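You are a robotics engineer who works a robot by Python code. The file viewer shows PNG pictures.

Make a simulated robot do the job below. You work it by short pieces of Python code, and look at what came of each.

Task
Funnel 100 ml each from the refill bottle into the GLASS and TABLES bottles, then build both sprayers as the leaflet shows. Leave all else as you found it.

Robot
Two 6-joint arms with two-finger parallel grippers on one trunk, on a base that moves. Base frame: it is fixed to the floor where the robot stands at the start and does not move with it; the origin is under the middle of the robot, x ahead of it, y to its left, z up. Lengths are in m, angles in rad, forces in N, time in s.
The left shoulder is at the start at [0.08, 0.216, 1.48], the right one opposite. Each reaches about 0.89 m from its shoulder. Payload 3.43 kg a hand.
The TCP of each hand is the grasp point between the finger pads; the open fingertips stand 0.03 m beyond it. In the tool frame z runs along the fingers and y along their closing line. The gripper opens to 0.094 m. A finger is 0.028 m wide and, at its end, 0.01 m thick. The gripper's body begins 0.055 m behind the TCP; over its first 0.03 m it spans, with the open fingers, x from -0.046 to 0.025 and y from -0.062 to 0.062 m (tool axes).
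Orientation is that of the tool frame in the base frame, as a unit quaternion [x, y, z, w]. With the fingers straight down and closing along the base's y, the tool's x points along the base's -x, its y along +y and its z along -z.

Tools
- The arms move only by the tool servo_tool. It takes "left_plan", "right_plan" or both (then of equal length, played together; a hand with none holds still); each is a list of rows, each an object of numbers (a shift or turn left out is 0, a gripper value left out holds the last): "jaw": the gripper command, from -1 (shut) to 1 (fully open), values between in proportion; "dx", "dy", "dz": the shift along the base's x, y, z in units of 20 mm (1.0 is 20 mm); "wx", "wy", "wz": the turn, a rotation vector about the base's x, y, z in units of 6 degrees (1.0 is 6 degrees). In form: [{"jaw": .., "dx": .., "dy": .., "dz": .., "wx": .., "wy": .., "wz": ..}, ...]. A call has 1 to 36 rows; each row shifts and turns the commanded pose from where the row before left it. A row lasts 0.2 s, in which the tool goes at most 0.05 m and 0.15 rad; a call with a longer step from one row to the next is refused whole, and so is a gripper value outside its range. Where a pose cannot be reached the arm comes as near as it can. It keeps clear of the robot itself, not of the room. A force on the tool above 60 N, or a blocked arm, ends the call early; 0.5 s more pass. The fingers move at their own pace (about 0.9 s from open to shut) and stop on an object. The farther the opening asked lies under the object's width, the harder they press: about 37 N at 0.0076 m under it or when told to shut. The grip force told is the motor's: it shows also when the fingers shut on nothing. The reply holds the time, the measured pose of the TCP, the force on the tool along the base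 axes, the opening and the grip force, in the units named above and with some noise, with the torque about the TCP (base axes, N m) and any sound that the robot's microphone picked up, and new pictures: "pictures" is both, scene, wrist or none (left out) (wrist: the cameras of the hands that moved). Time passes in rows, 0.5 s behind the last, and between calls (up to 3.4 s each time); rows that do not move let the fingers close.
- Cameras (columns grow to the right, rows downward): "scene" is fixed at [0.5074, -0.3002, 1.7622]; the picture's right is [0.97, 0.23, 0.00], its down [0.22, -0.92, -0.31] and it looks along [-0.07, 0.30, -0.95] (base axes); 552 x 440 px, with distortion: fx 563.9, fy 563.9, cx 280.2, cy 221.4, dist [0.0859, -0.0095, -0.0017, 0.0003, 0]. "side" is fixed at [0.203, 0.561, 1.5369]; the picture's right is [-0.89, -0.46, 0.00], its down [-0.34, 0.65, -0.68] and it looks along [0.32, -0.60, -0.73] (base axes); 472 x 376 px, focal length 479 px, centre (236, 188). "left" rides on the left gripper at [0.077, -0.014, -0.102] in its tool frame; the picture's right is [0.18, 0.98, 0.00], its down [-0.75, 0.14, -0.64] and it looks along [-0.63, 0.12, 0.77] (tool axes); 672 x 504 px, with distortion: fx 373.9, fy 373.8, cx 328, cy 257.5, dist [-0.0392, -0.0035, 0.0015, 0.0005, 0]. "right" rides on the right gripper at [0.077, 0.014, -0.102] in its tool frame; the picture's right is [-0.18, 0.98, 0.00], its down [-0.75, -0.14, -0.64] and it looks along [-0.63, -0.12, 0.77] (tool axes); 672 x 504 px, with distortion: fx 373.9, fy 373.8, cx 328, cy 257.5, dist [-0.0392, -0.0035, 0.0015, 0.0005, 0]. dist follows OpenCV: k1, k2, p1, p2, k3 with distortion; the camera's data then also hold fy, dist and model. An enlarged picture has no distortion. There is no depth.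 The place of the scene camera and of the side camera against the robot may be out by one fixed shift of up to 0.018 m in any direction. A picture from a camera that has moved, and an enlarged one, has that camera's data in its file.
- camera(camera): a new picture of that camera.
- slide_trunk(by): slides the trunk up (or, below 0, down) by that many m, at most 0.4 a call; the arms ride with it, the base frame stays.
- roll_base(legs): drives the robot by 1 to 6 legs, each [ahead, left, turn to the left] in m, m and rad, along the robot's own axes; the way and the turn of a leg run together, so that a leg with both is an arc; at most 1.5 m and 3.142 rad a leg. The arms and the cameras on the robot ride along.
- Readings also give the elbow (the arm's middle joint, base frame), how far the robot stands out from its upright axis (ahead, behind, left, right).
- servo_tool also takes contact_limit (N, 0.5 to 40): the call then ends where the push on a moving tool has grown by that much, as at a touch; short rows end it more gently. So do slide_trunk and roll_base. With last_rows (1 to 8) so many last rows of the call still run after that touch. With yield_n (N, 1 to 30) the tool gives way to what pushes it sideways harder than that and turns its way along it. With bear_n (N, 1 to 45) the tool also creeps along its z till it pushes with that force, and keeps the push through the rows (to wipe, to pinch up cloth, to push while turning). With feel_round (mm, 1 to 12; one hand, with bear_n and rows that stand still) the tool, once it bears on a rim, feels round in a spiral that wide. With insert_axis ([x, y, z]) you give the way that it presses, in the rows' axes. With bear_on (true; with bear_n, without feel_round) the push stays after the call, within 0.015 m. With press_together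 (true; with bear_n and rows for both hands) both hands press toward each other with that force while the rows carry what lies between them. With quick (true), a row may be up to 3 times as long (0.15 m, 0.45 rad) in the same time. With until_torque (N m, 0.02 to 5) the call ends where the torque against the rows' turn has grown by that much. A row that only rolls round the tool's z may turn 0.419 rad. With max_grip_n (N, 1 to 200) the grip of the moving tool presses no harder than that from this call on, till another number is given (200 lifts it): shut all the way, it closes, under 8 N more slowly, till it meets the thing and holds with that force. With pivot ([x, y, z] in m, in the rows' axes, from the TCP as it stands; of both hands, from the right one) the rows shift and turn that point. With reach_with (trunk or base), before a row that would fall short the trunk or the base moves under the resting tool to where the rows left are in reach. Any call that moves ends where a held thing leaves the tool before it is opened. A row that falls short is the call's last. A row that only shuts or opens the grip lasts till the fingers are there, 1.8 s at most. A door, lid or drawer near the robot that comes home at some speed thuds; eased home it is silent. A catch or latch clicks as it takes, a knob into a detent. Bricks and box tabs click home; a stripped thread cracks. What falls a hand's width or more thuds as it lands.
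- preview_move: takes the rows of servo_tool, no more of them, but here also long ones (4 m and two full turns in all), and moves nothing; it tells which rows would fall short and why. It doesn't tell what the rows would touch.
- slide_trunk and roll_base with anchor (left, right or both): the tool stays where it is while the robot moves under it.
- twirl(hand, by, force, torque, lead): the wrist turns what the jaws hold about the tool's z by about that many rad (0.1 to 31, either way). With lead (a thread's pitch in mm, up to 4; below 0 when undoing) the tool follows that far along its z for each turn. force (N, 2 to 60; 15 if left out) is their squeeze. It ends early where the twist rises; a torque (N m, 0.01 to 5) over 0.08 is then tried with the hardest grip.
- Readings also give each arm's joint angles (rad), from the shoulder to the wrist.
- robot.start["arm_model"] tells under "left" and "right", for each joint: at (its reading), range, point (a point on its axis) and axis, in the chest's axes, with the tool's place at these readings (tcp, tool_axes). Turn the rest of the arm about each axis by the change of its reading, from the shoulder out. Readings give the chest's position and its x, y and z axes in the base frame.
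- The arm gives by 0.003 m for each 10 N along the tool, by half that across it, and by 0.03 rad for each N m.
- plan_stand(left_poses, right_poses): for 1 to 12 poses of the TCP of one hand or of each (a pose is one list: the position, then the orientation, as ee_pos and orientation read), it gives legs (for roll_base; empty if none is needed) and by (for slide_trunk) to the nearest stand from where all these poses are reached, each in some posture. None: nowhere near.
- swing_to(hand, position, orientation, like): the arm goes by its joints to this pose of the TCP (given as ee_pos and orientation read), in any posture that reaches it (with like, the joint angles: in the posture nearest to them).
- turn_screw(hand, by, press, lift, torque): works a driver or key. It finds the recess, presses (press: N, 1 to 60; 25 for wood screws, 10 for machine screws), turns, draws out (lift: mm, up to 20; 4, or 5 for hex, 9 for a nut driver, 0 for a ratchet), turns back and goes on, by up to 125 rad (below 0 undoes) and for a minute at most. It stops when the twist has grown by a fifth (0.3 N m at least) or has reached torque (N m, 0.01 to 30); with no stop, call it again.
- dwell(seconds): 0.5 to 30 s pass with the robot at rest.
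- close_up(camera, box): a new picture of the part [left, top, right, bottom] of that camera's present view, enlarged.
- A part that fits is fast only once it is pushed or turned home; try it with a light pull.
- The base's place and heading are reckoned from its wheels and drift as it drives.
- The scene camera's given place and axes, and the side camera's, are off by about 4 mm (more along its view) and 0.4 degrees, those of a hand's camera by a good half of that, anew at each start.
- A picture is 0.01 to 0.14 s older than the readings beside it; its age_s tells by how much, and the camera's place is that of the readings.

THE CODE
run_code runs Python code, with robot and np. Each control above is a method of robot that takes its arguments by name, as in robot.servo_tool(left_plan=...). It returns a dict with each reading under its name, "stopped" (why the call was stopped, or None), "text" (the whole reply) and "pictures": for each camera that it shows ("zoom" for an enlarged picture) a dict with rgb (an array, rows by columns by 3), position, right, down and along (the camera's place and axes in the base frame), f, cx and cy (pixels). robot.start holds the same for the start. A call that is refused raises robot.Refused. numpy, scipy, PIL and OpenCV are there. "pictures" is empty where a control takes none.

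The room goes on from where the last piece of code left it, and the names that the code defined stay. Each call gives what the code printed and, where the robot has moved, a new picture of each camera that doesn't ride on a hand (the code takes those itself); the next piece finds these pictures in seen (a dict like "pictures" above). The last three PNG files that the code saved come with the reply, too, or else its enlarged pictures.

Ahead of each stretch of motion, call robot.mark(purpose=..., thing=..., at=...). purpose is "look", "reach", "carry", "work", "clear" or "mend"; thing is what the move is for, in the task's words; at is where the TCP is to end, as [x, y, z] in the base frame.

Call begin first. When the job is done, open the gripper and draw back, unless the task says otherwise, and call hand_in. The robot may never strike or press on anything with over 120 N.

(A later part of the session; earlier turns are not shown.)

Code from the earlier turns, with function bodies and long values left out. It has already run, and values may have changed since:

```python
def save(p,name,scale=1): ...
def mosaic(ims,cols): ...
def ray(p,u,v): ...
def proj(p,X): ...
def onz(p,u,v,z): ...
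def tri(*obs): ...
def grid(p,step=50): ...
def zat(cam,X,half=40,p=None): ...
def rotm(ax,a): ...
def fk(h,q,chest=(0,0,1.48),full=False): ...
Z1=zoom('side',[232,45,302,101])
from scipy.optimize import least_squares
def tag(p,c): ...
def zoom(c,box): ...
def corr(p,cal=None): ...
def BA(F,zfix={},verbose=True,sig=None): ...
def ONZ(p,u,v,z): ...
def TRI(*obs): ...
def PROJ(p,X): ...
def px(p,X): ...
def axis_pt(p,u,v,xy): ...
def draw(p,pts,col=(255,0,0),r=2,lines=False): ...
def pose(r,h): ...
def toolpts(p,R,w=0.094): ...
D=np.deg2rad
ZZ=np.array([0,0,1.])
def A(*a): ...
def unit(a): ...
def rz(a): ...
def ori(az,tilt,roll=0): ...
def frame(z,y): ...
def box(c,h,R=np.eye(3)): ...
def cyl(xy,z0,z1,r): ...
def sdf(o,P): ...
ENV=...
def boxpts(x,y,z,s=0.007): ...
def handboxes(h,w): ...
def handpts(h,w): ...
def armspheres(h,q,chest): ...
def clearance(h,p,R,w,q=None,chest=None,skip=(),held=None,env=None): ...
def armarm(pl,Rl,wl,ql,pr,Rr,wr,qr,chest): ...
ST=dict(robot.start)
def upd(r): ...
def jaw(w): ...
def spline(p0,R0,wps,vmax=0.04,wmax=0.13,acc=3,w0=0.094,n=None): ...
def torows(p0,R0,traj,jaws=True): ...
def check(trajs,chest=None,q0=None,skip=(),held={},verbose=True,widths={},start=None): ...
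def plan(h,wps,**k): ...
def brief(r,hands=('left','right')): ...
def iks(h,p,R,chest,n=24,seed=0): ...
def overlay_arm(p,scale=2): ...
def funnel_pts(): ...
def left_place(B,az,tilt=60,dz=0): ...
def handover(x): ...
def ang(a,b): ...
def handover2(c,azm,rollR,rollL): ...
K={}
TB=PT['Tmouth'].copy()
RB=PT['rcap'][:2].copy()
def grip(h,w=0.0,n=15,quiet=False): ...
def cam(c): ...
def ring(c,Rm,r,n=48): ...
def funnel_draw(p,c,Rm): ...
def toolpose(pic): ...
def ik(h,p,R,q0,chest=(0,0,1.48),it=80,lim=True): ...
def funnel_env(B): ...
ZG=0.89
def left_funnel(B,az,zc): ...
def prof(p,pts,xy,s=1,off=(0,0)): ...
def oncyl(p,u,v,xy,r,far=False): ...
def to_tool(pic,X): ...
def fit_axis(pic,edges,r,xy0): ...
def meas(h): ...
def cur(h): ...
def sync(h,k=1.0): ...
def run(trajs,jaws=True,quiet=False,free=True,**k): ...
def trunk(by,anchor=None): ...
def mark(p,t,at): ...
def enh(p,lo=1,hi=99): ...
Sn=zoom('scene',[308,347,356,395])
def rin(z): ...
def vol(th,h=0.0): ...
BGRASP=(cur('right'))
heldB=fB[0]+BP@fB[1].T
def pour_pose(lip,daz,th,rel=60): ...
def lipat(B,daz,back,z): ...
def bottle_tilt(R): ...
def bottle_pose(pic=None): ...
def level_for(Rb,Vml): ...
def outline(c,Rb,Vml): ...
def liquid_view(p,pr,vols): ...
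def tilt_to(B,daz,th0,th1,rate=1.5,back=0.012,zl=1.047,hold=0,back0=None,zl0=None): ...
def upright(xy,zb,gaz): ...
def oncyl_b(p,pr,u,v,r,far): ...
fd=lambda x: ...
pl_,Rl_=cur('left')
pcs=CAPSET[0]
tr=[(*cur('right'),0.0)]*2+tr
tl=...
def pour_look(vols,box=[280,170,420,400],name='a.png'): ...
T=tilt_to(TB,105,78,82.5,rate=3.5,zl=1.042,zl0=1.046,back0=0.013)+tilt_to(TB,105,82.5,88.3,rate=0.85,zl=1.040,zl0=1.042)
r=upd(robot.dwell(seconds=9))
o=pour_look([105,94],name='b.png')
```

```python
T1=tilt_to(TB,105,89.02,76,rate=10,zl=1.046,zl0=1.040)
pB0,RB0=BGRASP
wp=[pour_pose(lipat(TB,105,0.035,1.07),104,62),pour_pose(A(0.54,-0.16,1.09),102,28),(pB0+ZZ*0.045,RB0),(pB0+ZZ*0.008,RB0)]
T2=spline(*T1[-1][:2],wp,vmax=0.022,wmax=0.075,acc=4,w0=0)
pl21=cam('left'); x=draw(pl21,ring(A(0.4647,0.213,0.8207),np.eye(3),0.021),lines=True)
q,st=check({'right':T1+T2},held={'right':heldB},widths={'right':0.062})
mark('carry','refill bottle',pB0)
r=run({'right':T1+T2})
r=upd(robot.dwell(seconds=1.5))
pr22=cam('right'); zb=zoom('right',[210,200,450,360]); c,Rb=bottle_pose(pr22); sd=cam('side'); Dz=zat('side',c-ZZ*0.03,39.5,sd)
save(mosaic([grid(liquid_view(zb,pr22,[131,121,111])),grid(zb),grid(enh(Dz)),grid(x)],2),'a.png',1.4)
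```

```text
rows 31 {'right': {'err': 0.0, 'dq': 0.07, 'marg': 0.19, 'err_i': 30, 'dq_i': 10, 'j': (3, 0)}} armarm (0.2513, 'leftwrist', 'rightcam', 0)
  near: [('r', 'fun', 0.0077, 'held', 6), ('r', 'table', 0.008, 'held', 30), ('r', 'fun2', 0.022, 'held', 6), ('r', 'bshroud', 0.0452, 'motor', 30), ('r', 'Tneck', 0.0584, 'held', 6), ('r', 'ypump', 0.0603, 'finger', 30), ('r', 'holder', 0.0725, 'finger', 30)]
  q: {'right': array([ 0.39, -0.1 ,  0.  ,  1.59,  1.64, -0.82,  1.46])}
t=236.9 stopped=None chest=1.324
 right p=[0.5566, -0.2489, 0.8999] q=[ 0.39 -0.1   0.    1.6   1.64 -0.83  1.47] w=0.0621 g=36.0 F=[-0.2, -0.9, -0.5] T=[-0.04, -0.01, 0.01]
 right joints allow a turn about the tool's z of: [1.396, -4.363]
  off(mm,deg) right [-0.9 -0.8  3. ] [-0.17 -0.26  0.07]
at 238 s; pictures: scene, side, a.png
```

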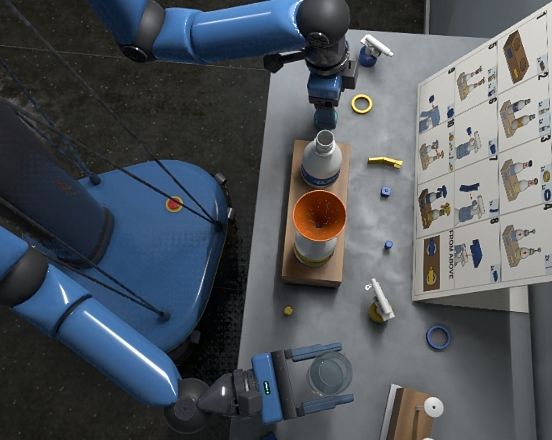

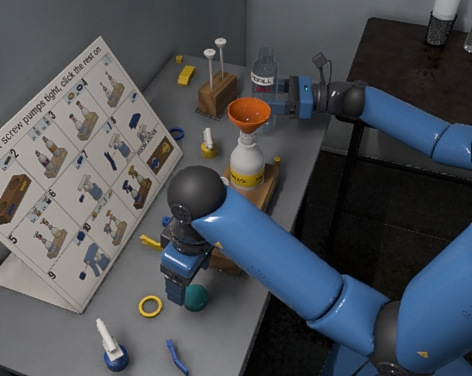

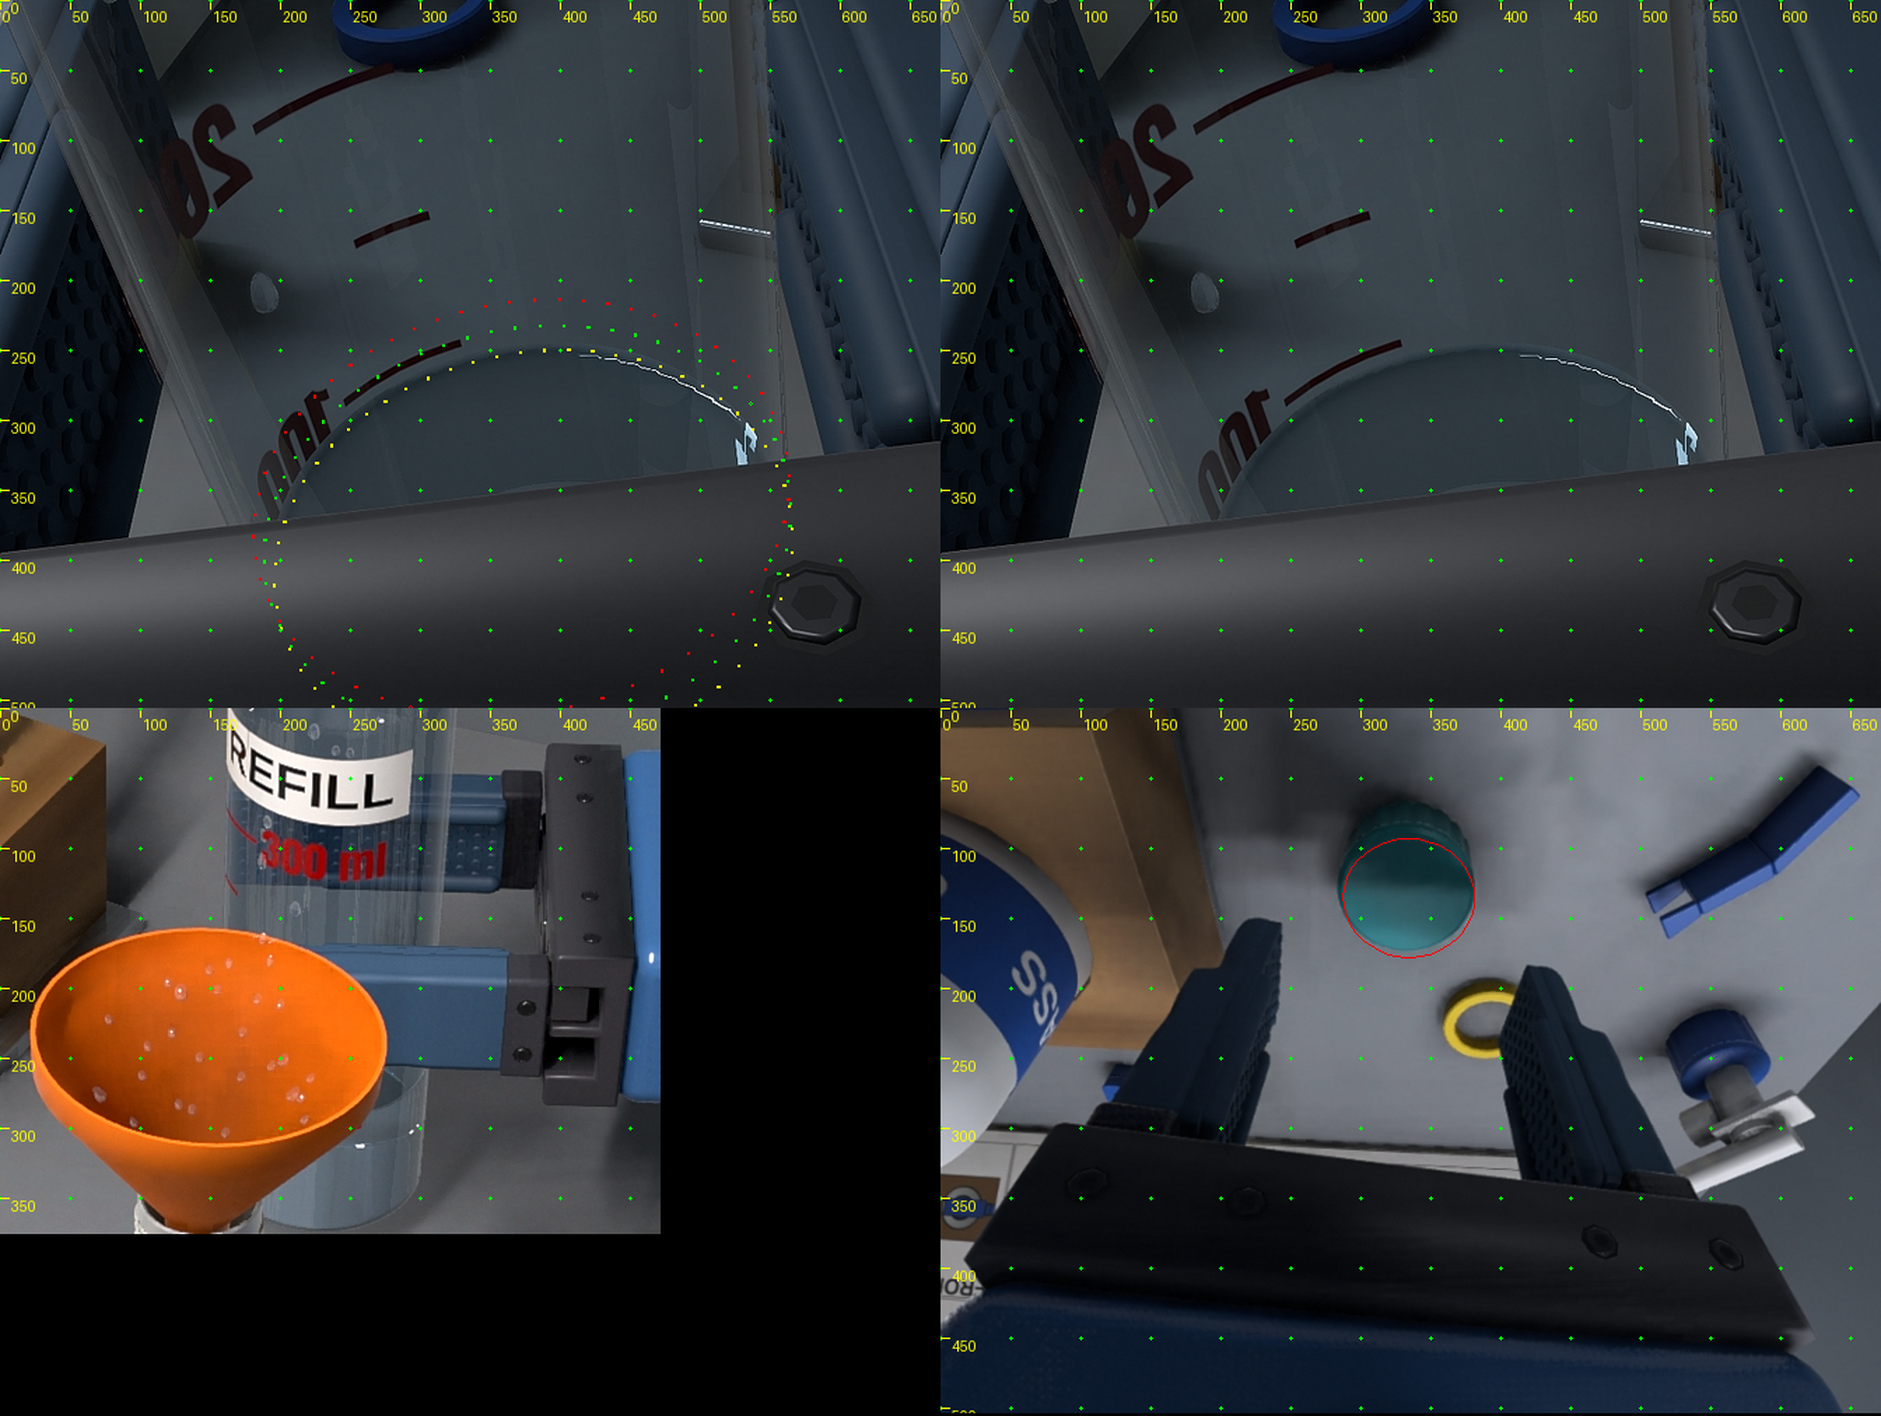

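```python
print('level far',[round(oncyl_b(zb,pr22,(u-941)/1.4,v/1.4,0.0277,True),4) for u,v in ((1240,480),(1300,418),(1400,362),(1490,347),(1570,355),(1640,385))])
print('ticks',[round(oncyl_b(zb,pr22,(u-941)/1.4,v/1.4,0.0287,True),4) for u,v in ((1196,129),(1332,68),(1297,244),(1369,216),(1286,402),(1401,343))])
zb17=None
Sz=zoom('scene',[345,265,395,305]); Sy=zoom('scene',[290,260,420,400]); Dy=zoom('side',[185,125,245,173]); Dx=zoom('side',[245,45,290,81])
save(mosaic([enh(x)['rgb'] for x in (Sz,Sy,Dy,Dx)],2),'a.png',1.5)
```

```text
level far [np.float64(0.8471), np.float64(0.8463), np.float64(0.8466), np.float64(0.8465), np.float64(0.8463), np.float64(0.8458)]
ticks [np.float64(0.8884), np.float64(0.8883), np.float64(0.8686), np.float64(0.8685), np.float64(0.8489), np.float64(0.8486)]
at 238 s; pictures: a.png
```

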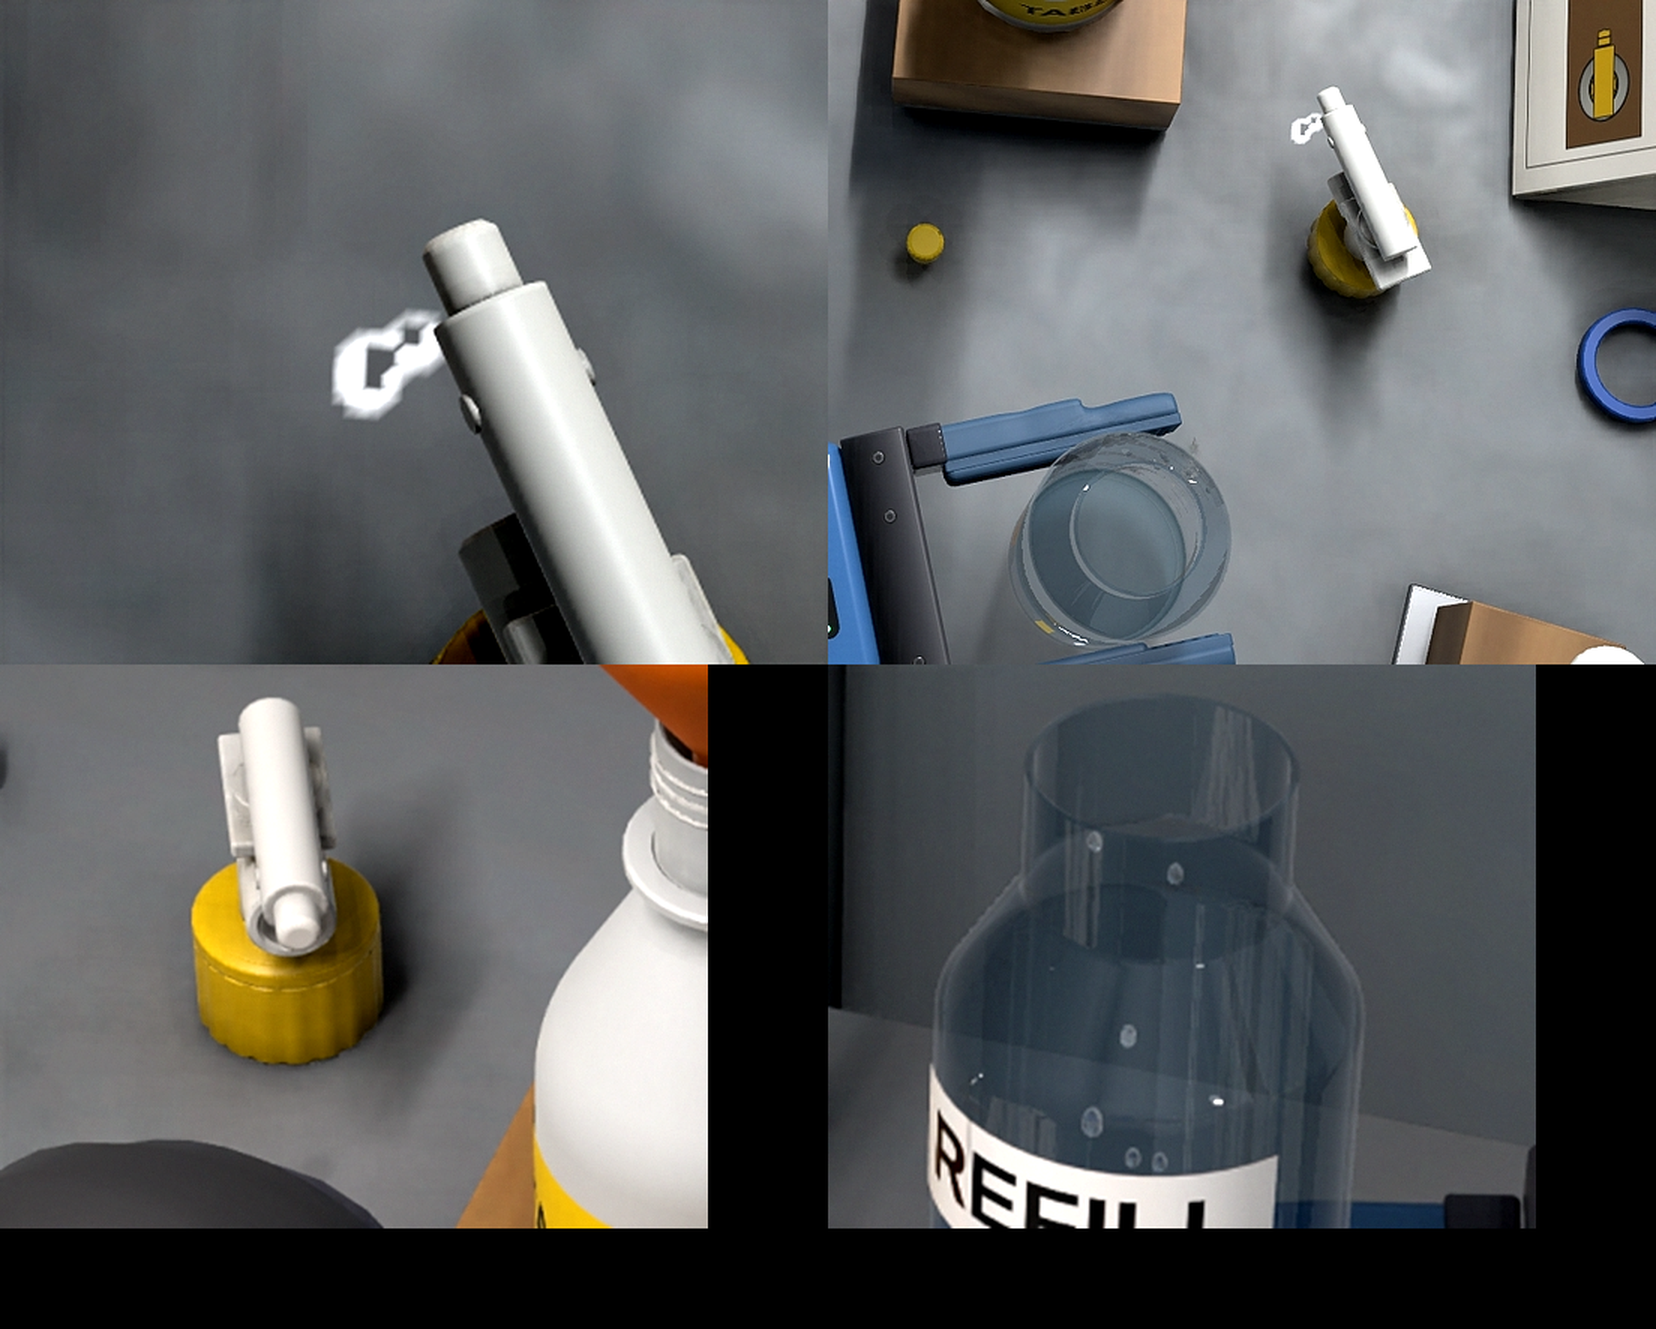

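```python
Dz=zoom('side',[240,85,300,135]); c,Rb=bottle_pose(pr22)
def lv(z,r=0.0279): return ring(c+Rb[:,2]*(z-ZG),Rb,r,40)
x=enh(Dz,5,85); y=x
for z,col in ((0.8421,(255,0,0)),(0.8462,(0,255,0))): y=draw(y,lv(z),col=col,r=0.6)
Z2b=enh(Z1); 
for z,col in ((0.9299,(255,0,0)),(0.9328,(0,255,0))): Z2b=draw(Z2b,ring(A(*RB,z),np.eye(3),0.0279,40),col=col,r=0.6)
save(mosaic([grid(x),grid(y),grid(enh(Z1)),grid(Z2b)],2),'a.png',2)
```

```text
at 238 s; pictures: a.png
```

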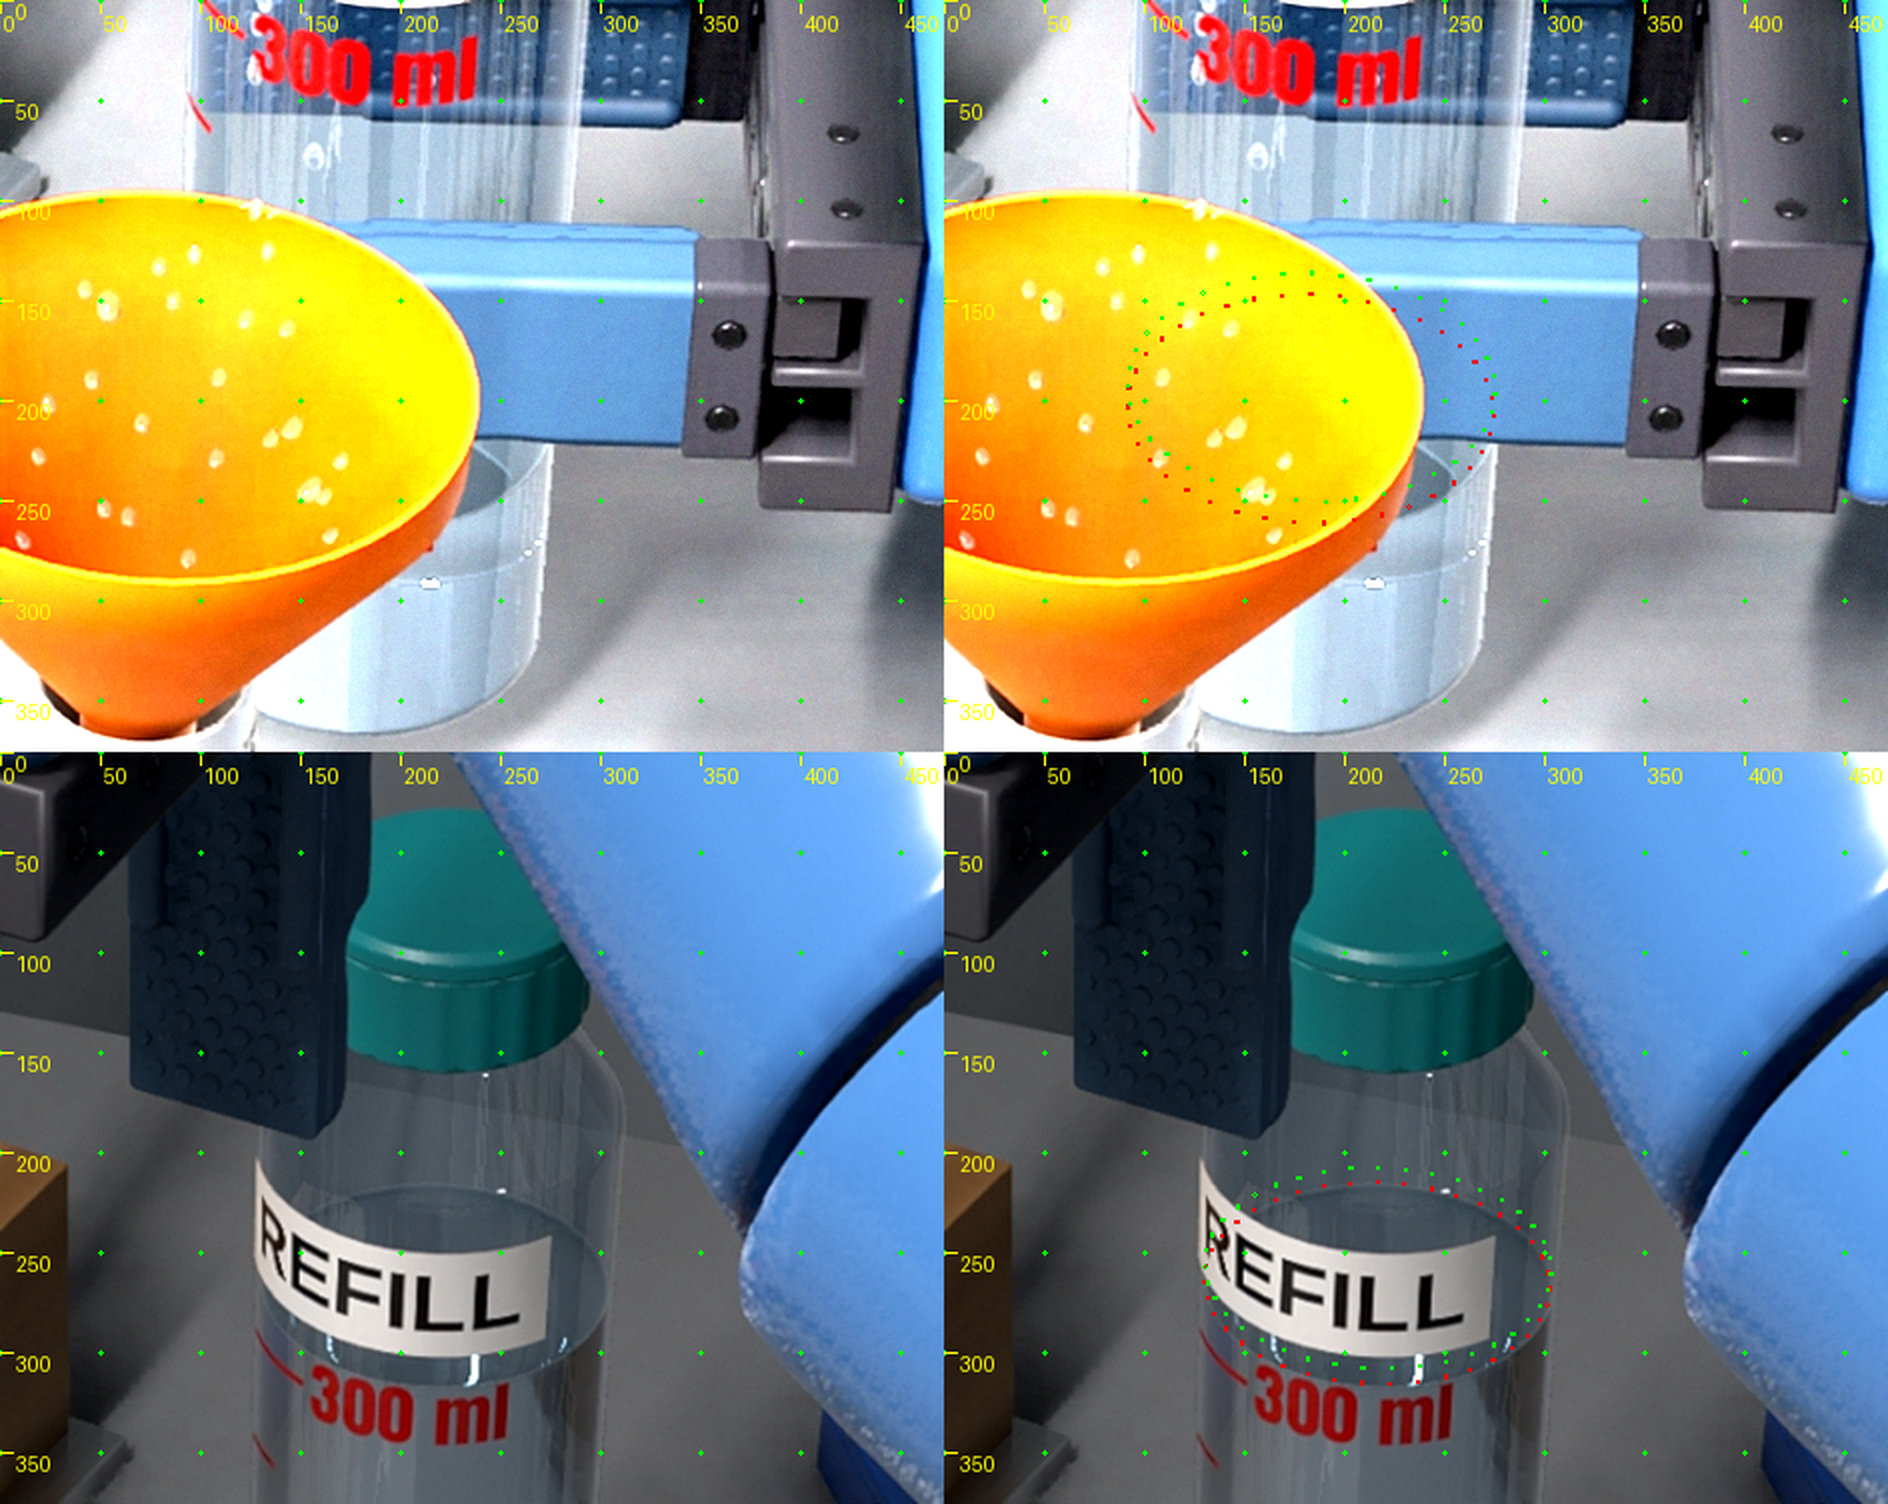

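```python
print([round(oncyl_b(Dz,pr22,u/2,v/2,0.0287,False),4) for u,v in ((345,105),(345,46))],[round(oncyl_b(Dz,pr22,u/2,v/2,0.0279,False),4) for u,v in ((470,507),(500,492),(525,470))])
print([round(oncyl(Z1,u/2,(v-752)/2,RB,0.0279)[2],4) for u,v in ((420,1386),(500,1381),(570,1350))],[round(oncyl(Z1,u/2,(v-752)/2,RB,0.0279,True)[2],4) for u,v in ((430,1186),(520,1197))],[round(oncyl(Z1,u/2,(v-752)/2,RB,0.0287)[2],4) for u,v in ((395,1442),(395,1385))])
r=upd(robot.dwell(seconds=25)); print(r['right_mean force'],r['left_mean force'])
```

```text
[np.float64(0.9176), np.float64(0.9276)] [np.float64(0.8417), np.float64(0.8417), np.float64(0.842)]
[np.float64(0.9293), np.float64(0.9292), np.float64(0.9293)] [np.float64(0.9292), np.float64(0.9301)] [np.float64(0.9187), np.float64(0.9296)]
[-0.02, 0.0, -1.23] [0.03, 0.01, 0.0]
at 263 s; pictures: scene, side
```

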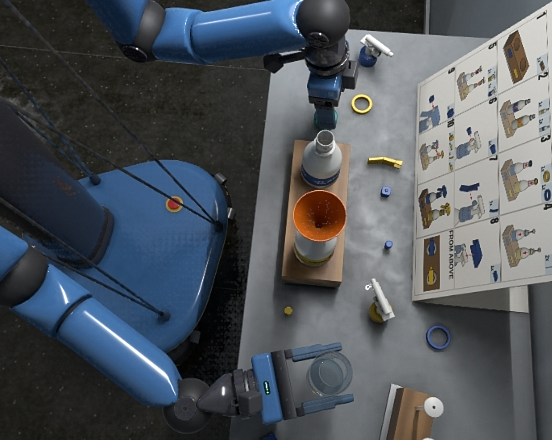

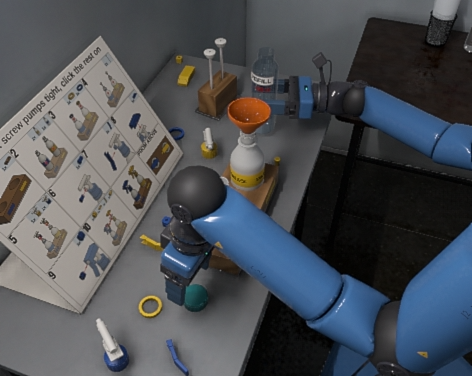

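```python
from scipy.ndimage import map_coordinates, gaussian_filter
def edge_search(p,uv,nrm,rad,sig=1.0):
    key='_g%.1f'%sig
    if key not in p: p[key]=[gaussian_filter(p['rgb'][...,c].astype(float),sig) for c in range(3)]
    t=np.arange(-rad,rad+0.01,0.5); X=uv[:,None,:]+t[None,:,None]*nrm[:,None,:]
    I=np.stack([map_coordinates(g,[X[...,1],X[...,0]],order=1,mode='nearest') for g in p[key]],-1)
    G=np.linalg.norm(np.gradient(np.sqrt(I+4),axis=1),axis=2)*np.exp(-0.5*(t/(rad*1.0))**2)
    k=G.argmax(1); H,W=p['rgb'].shape[:2]
    ok=(uv[:,0]>2)&(uv[:,0]<W-3)&(uv[:,1]>2)&(uv[:,1]<H-3)&(k>0)&(k<len(t)-1)&(G.max(1)>0.04)
    return uv+t[k][:,None]*nrm,ok
def edge_fit(model,x0,rads=(12,6,3),prior=None,verbose=True):
    "model(x) -> list of (pic, polyline Nx3)"
    x=np.array(x0,float)
    for rad in rads:
        obs=[]
        for p,P in model(x):
            uv=PROJ(p,P); tg=np.gradient(uv,axis=0); tg/=np.linalg.norm(tg,axis=1)[:,None]+1e-9; n=np.stack([-tg[:,1],tg[:,0]],1)
            e,ok=edge_search(p,uv,n,rad); obs.append((e,n,ok))
        def res(y):
            r=[(((PROJ(p,P)-e)*n).sum(1))[ok] for (p,P),(e,n,ok) in zip(model(y),obs)]
            if prior is not None: r.append((y-np.array(x0))/np.array(prior))
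            return np.concatenate(r)
        s=least_squares(res,x,x_scale=0.001,loss='cauchy',f_scale=max(1.0,rad/4)); x=s.x
    if verbose: print('fit',x,'median px',round(float(np.median(np.abs(s.fun))),2),'n',len(s.fun))
    return x
def show(model,x,name='a.png',scale=1.4,cols=2,extra=()):
    out={}
    for p,P in model(x):
        q=out.get(id(p),p); out[id(p)]=draw(q,P,r=0.6)
    ims=[grid(q) for q in list(out.values())+list(extra)]
    M=mosaic(ims,min(cols,len(ims))); save(M,name,min(scale,1990/M.shape[1]))
def arc(c,r,a0=0,a1=360,n=48,Rm=np.eye(3)): 
    a=D(np.linspace(a0,a1,n)); return np.array(c)+np.stack([r*np.cos(a),r*np.sin(a),0*a],1)@Rm.T
pl23=cam('left'); zc=zoom('left',[255,55,405,185]); K['l23_trig']=zoom('left',[490,30,672,175]); K['l23_pump']=zoom('left',[505,205,655,355]); K['l23_ring']=zoom('left',[330,175,442,259])
m=lambda x:[(zc,arc((x[0],x[1],x[2]),0.0216,-95,95)),(zc,arc((x[0],x[1],0.8),0.022,130,230,20))]
x=edge_fit(m,[0.463,0.212,0.819],rads=(20,10,5)); show(m,x,extra=[K['l23_trig'],K['l23_pump'],K['l23_ring']]); print(toolpose(pl23)[0],meas('left')[0],cur('left')[0])
```

```text
fit [0.463  0.2116 0.8186] median px 0.93 n 68
[0.4674 0.2125 0.8828] [0.468  0.213  0.8834] [0.4673 0.2127 0.8835]
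at 263 s; pictures: a.png
```

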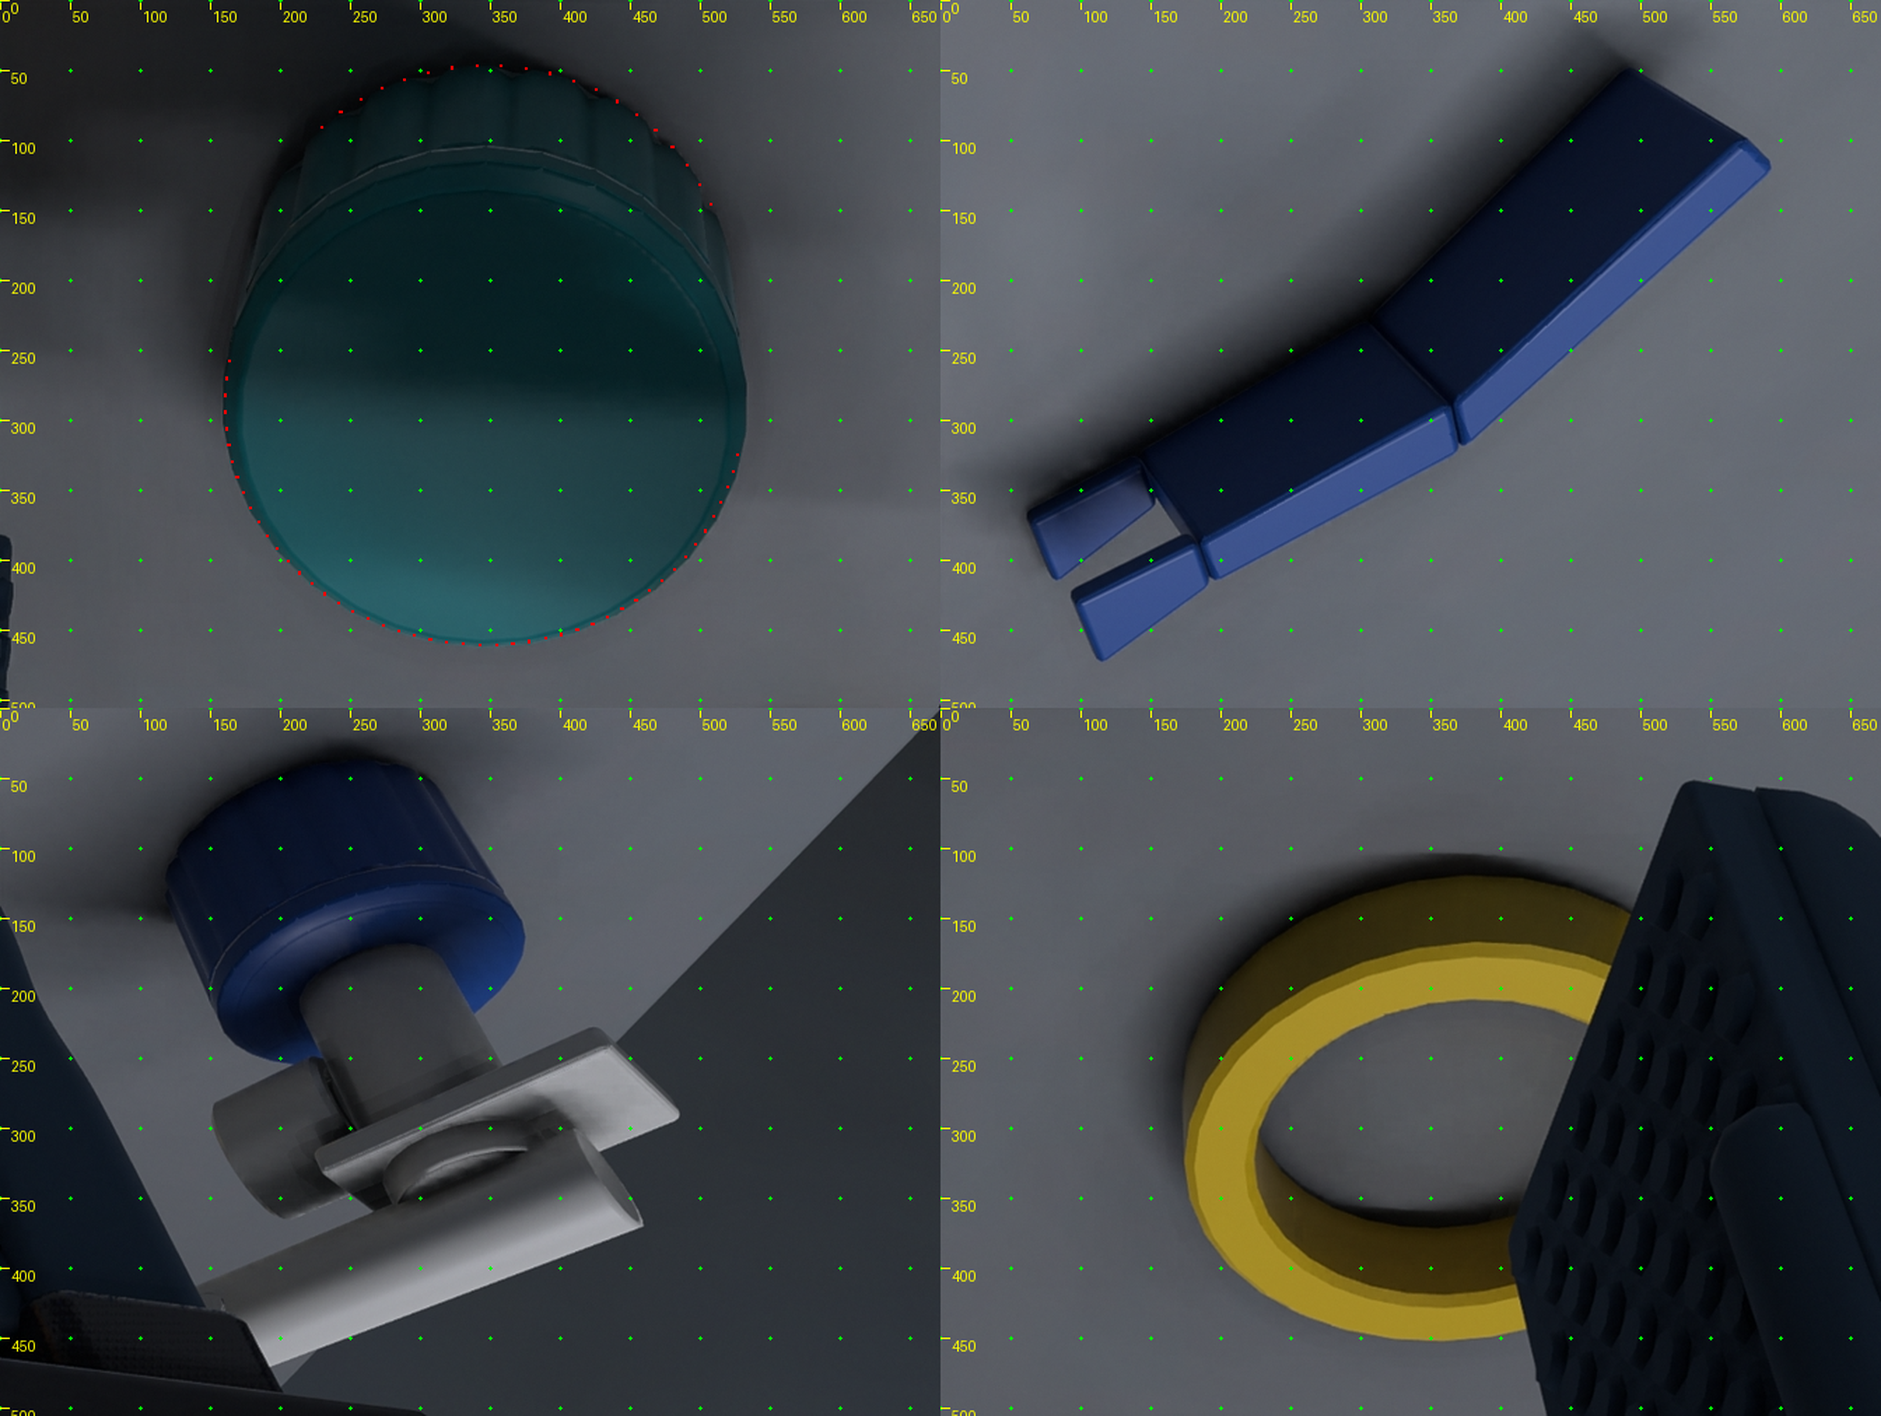

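```python
FSNAP=[]
def fingers_snap(h):
    pic=cam(h); p,R=toolpose(pic); w=ST[h+'_width']; out=[]
    for sg in(-1,1):
        u,v=PROJ(pic,p+R@A(0,sg*w/2,0.02)); out.append(zoom(h,[u-75,v-60,u+75,v+60]))
    FSNAP.append((h,w,p,R,out)); return out
fingers_snap('left')
def shift_to(h,pic,target,R=None):
    "commanded pose that brings the camera-derived TCP to target"
    p,Rm=toolpose(pic); p0,R0=cur(h)
    return p0+(np.array(target)-p), (R0 if R is None else R@Rm.T@R0)
pt,Rt=shift_to('left',pl23,A(0.4635,0.2118,0.8318),ori(0,0))
tl=plan('left',[(pt+ZZ*0.022,Rt,0.06),(pt,Rt,0.054)],vmax=0.015)
pr_,Rr_=cur('right'); dzr=0.5*(meas('right')[0][2]+toolpose(pr22)[0][2])-0.8888
tr=plan('right',[(pr_-ZZ*dzr,Rr_)],n=len(tl))
mark('carry','refill bottle',pr_-ZZ*dzr)
r=run({'left':tl,'right':tr})
mark('reach','refill bottle cap',pt)
r=grip('left',0,200)
pl24=cam('left'); zc=zoom('left',[240,130,420,290])
save(mosaic([grid(K['l12_cap']),grid(zc)]+[grid(x) for x in FSNAP[-1][4]],2),'a.png',1.4)
```

```text
t=265.3 stopped=None chest=1.324
 left p=[0.464, 0.2113, 0.8339] q=[-0.01  0.1   0.    1.82 -0.01 -1.92  0.01] w=0.0578 g=0.1 F=[0.3, -1.4, 0.5] T=[0.0, 0.0, -0.03]
 right p=[0.5568, -0.2488, 0.8871] q=[ 0.39 -0.09  0.    1.56  1.67 -0.83  1.42] w=0.0621 g=36.1 F=[0.7, 0.2, 3.5] T=[0.0, 0.03, 0.01]
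 left joints allow a turn about the tool's z of: [2.967, -2.967]
 right joints allow a turn about the tool's z of: [1.571, -4.363]
  off(mm,deg) left [ 0.6 -0.8  1.3] [ 0.1  -0.12 -0.01]
  off(mm,deg) right [-0.5 -0.4  0.5] [-0.04 -0.17 -0.03]
t=266.5 stopped=None chest=1.323
 left p=[0.4641, 0.2114, 0.8338] q=[-0.01  0.1   0.    1.82 -0.01 -1.91  0.01] w=0.0431 g=37.0 F=[-0.5, 0.0, 0.1] mean=[-0.17, -0.13, 0.22] T=[0.03, -0.02, 0.0]
 left joints allow a turn about the tool's z of: [2.967, -2.967]
at 267 s; pictures: scene, side, a.png
```

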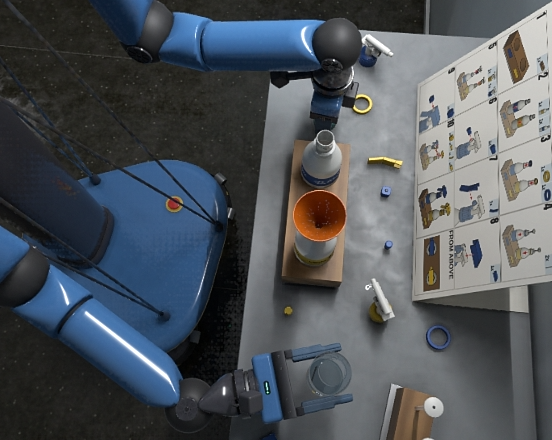

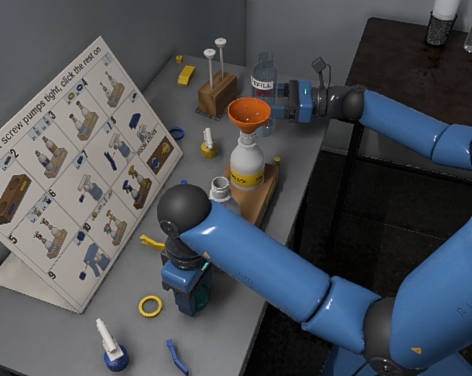

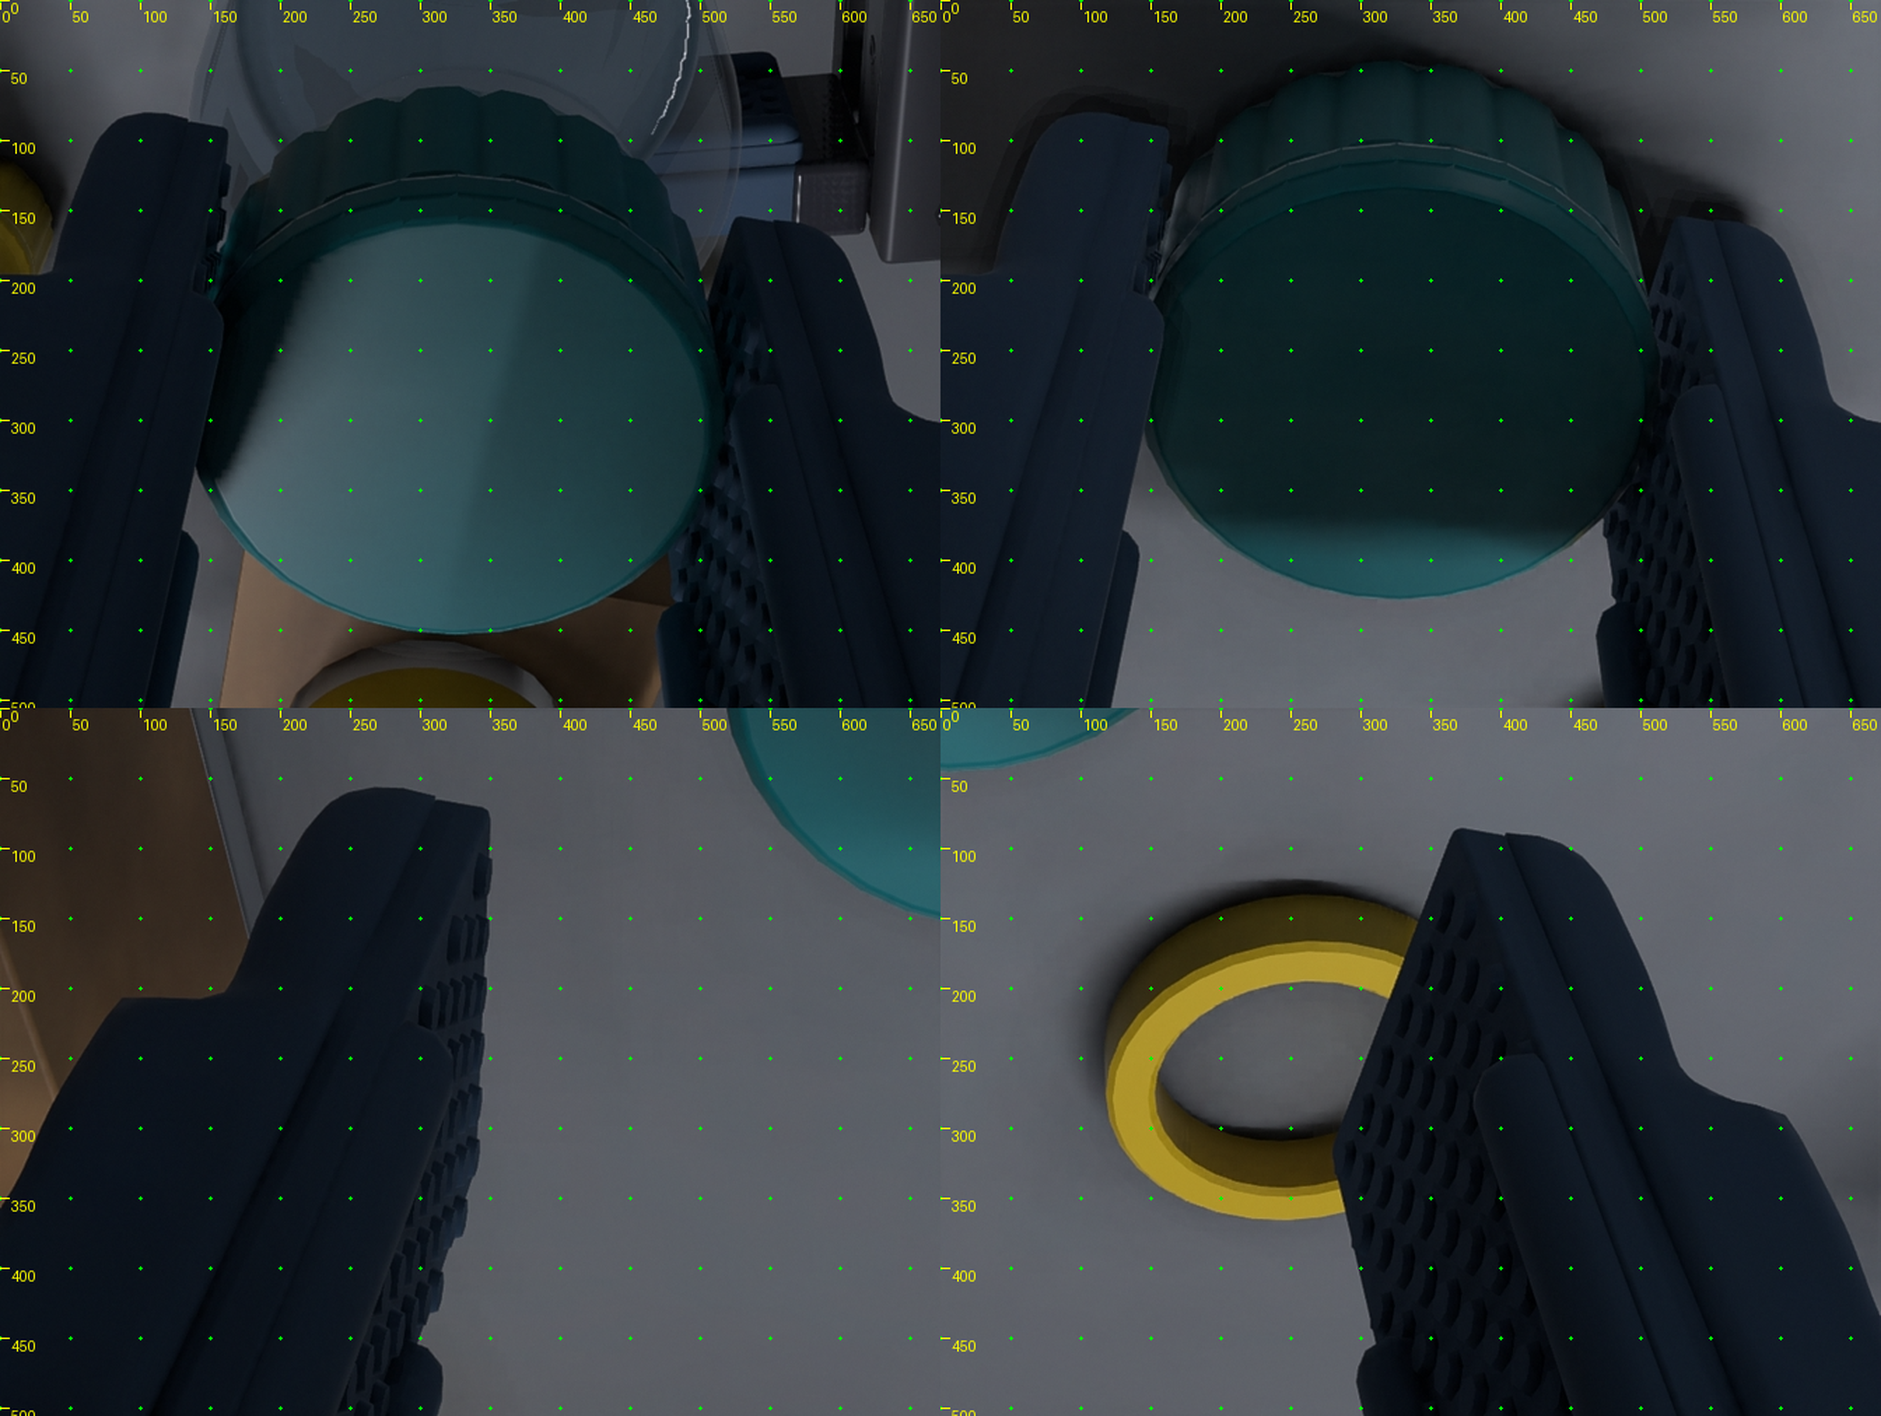

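```python
ENV.pop('capdown',None); ENV['refill']=cyl(RB,0.8,0.975,0.029); ENV['rcap']=cyl(RB,0.97,0.999,0.018)
Sn2=zoom('scene',[308,347,356,395])
capP=np.array([[0.022*np.cos(a),0.022*np.sin(a),z] for z in (0.013,0.034) for a in np.linspace(0,6.28,12)])
pl_,Rl_=cur('left'); Rcap2=ori(0,0,-99)
tl=plan('left',[(pl_+ZZ*0.02,Rl_),(A(0.474,0.213,0.90),ori(0,13)),(A(0.52,0.20,1.0),ori(-5,32,-10)),(A(0.565,0.04,1.085),ori(-25,38,-55)),(A(0.565,-0.15,1.085),ori(-40,26,-110)),(A(0.5574,-0.245,1.05),ori(-40,3,-137)),(A(0.5574,-0.2484,1.040),Rcap2)],wmax=0.14)
q,st=check({'left':tl},held={'left':capP},widths={'left':0.043})
mark('carry','refill bottle cap',tl[-1][0])
r=run({'left':tl},jaws=False)
pl25=cam('left'); zc=zoom('left',[230,70,430,290]); Dn=zoom('side',[238,35,298,85]); p,R=toolpose(pl25); print(p)
x=enh(zc); y=enh(Dn)
for z,rr in ((0.9988,0.018),(0.983,0.018),(0.966,0.0286)): x=draw(x,arc(A(*RB,z),rr),r=0.6); y=draw(y,arc(A(*RB,z),rr),r=0.6)
for z,rr in ((0.0338,0.022),(0.0152,0.0216)): x=draw(x,arc(p+R[:,2]*z,rr),r=0.6,col=(0,255,255)); y=draw(y,arc(p+R[:,2]*z,rr),r=0.6,col=(0,255,255))
save(mosaic([grid(x),grid(y),grid(enh(Sn)),grid(enh(Sn2))],2),'a.png',1.4)
```

```text
rows 23 {'left': {'err': 0.0, 'dq': 0.21, 'marg': 0.04, 'err_i': 22, 'dq_i': 20, 'j': (5, 1)}} armarm (0.06, 'leftfinger', 'rightcam', 22)
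  near: [('l', 'rcap', 0.0079, 'held', 22), ('l', 'table', 0.0117, 'held', 0), ('l', 'rack', 0.0259, 'finger', 0), ('l', 'fun', 0.0278, 'finger', 13), ('l', 'yring', 0.0301, 'finger', 0), ('l', 'refill', 0.031, 'held', 22), ('l', 'Gbody', 0.0323, 'body', 0)]
  q: {'left': array([-0.77,  1.17,  0.  ,  0.62,  0.  , -1.78,  2.5 ])}
t=271.7 stopped=None chest=1.323
 left p=[0.5564, -0.2498, 1.0406] q=[-0.77  1.16  0.    0.62  0.   -1.78  2.5 ] w=0.0431 g=36.6 F=[0.0, -0.6, -0.9] T=[-0.02, 0.01, -0.01]
 left joints allow a turn about the tool's z of: [5.411, -0.349]
  off(mm,deg) left [-1.  -1.4  0.6] [-0.16 -0.01  0.08]
[ 0.5576 -0.2496  1.0395]
at 272 s; pictures: scene, side, a.png
```

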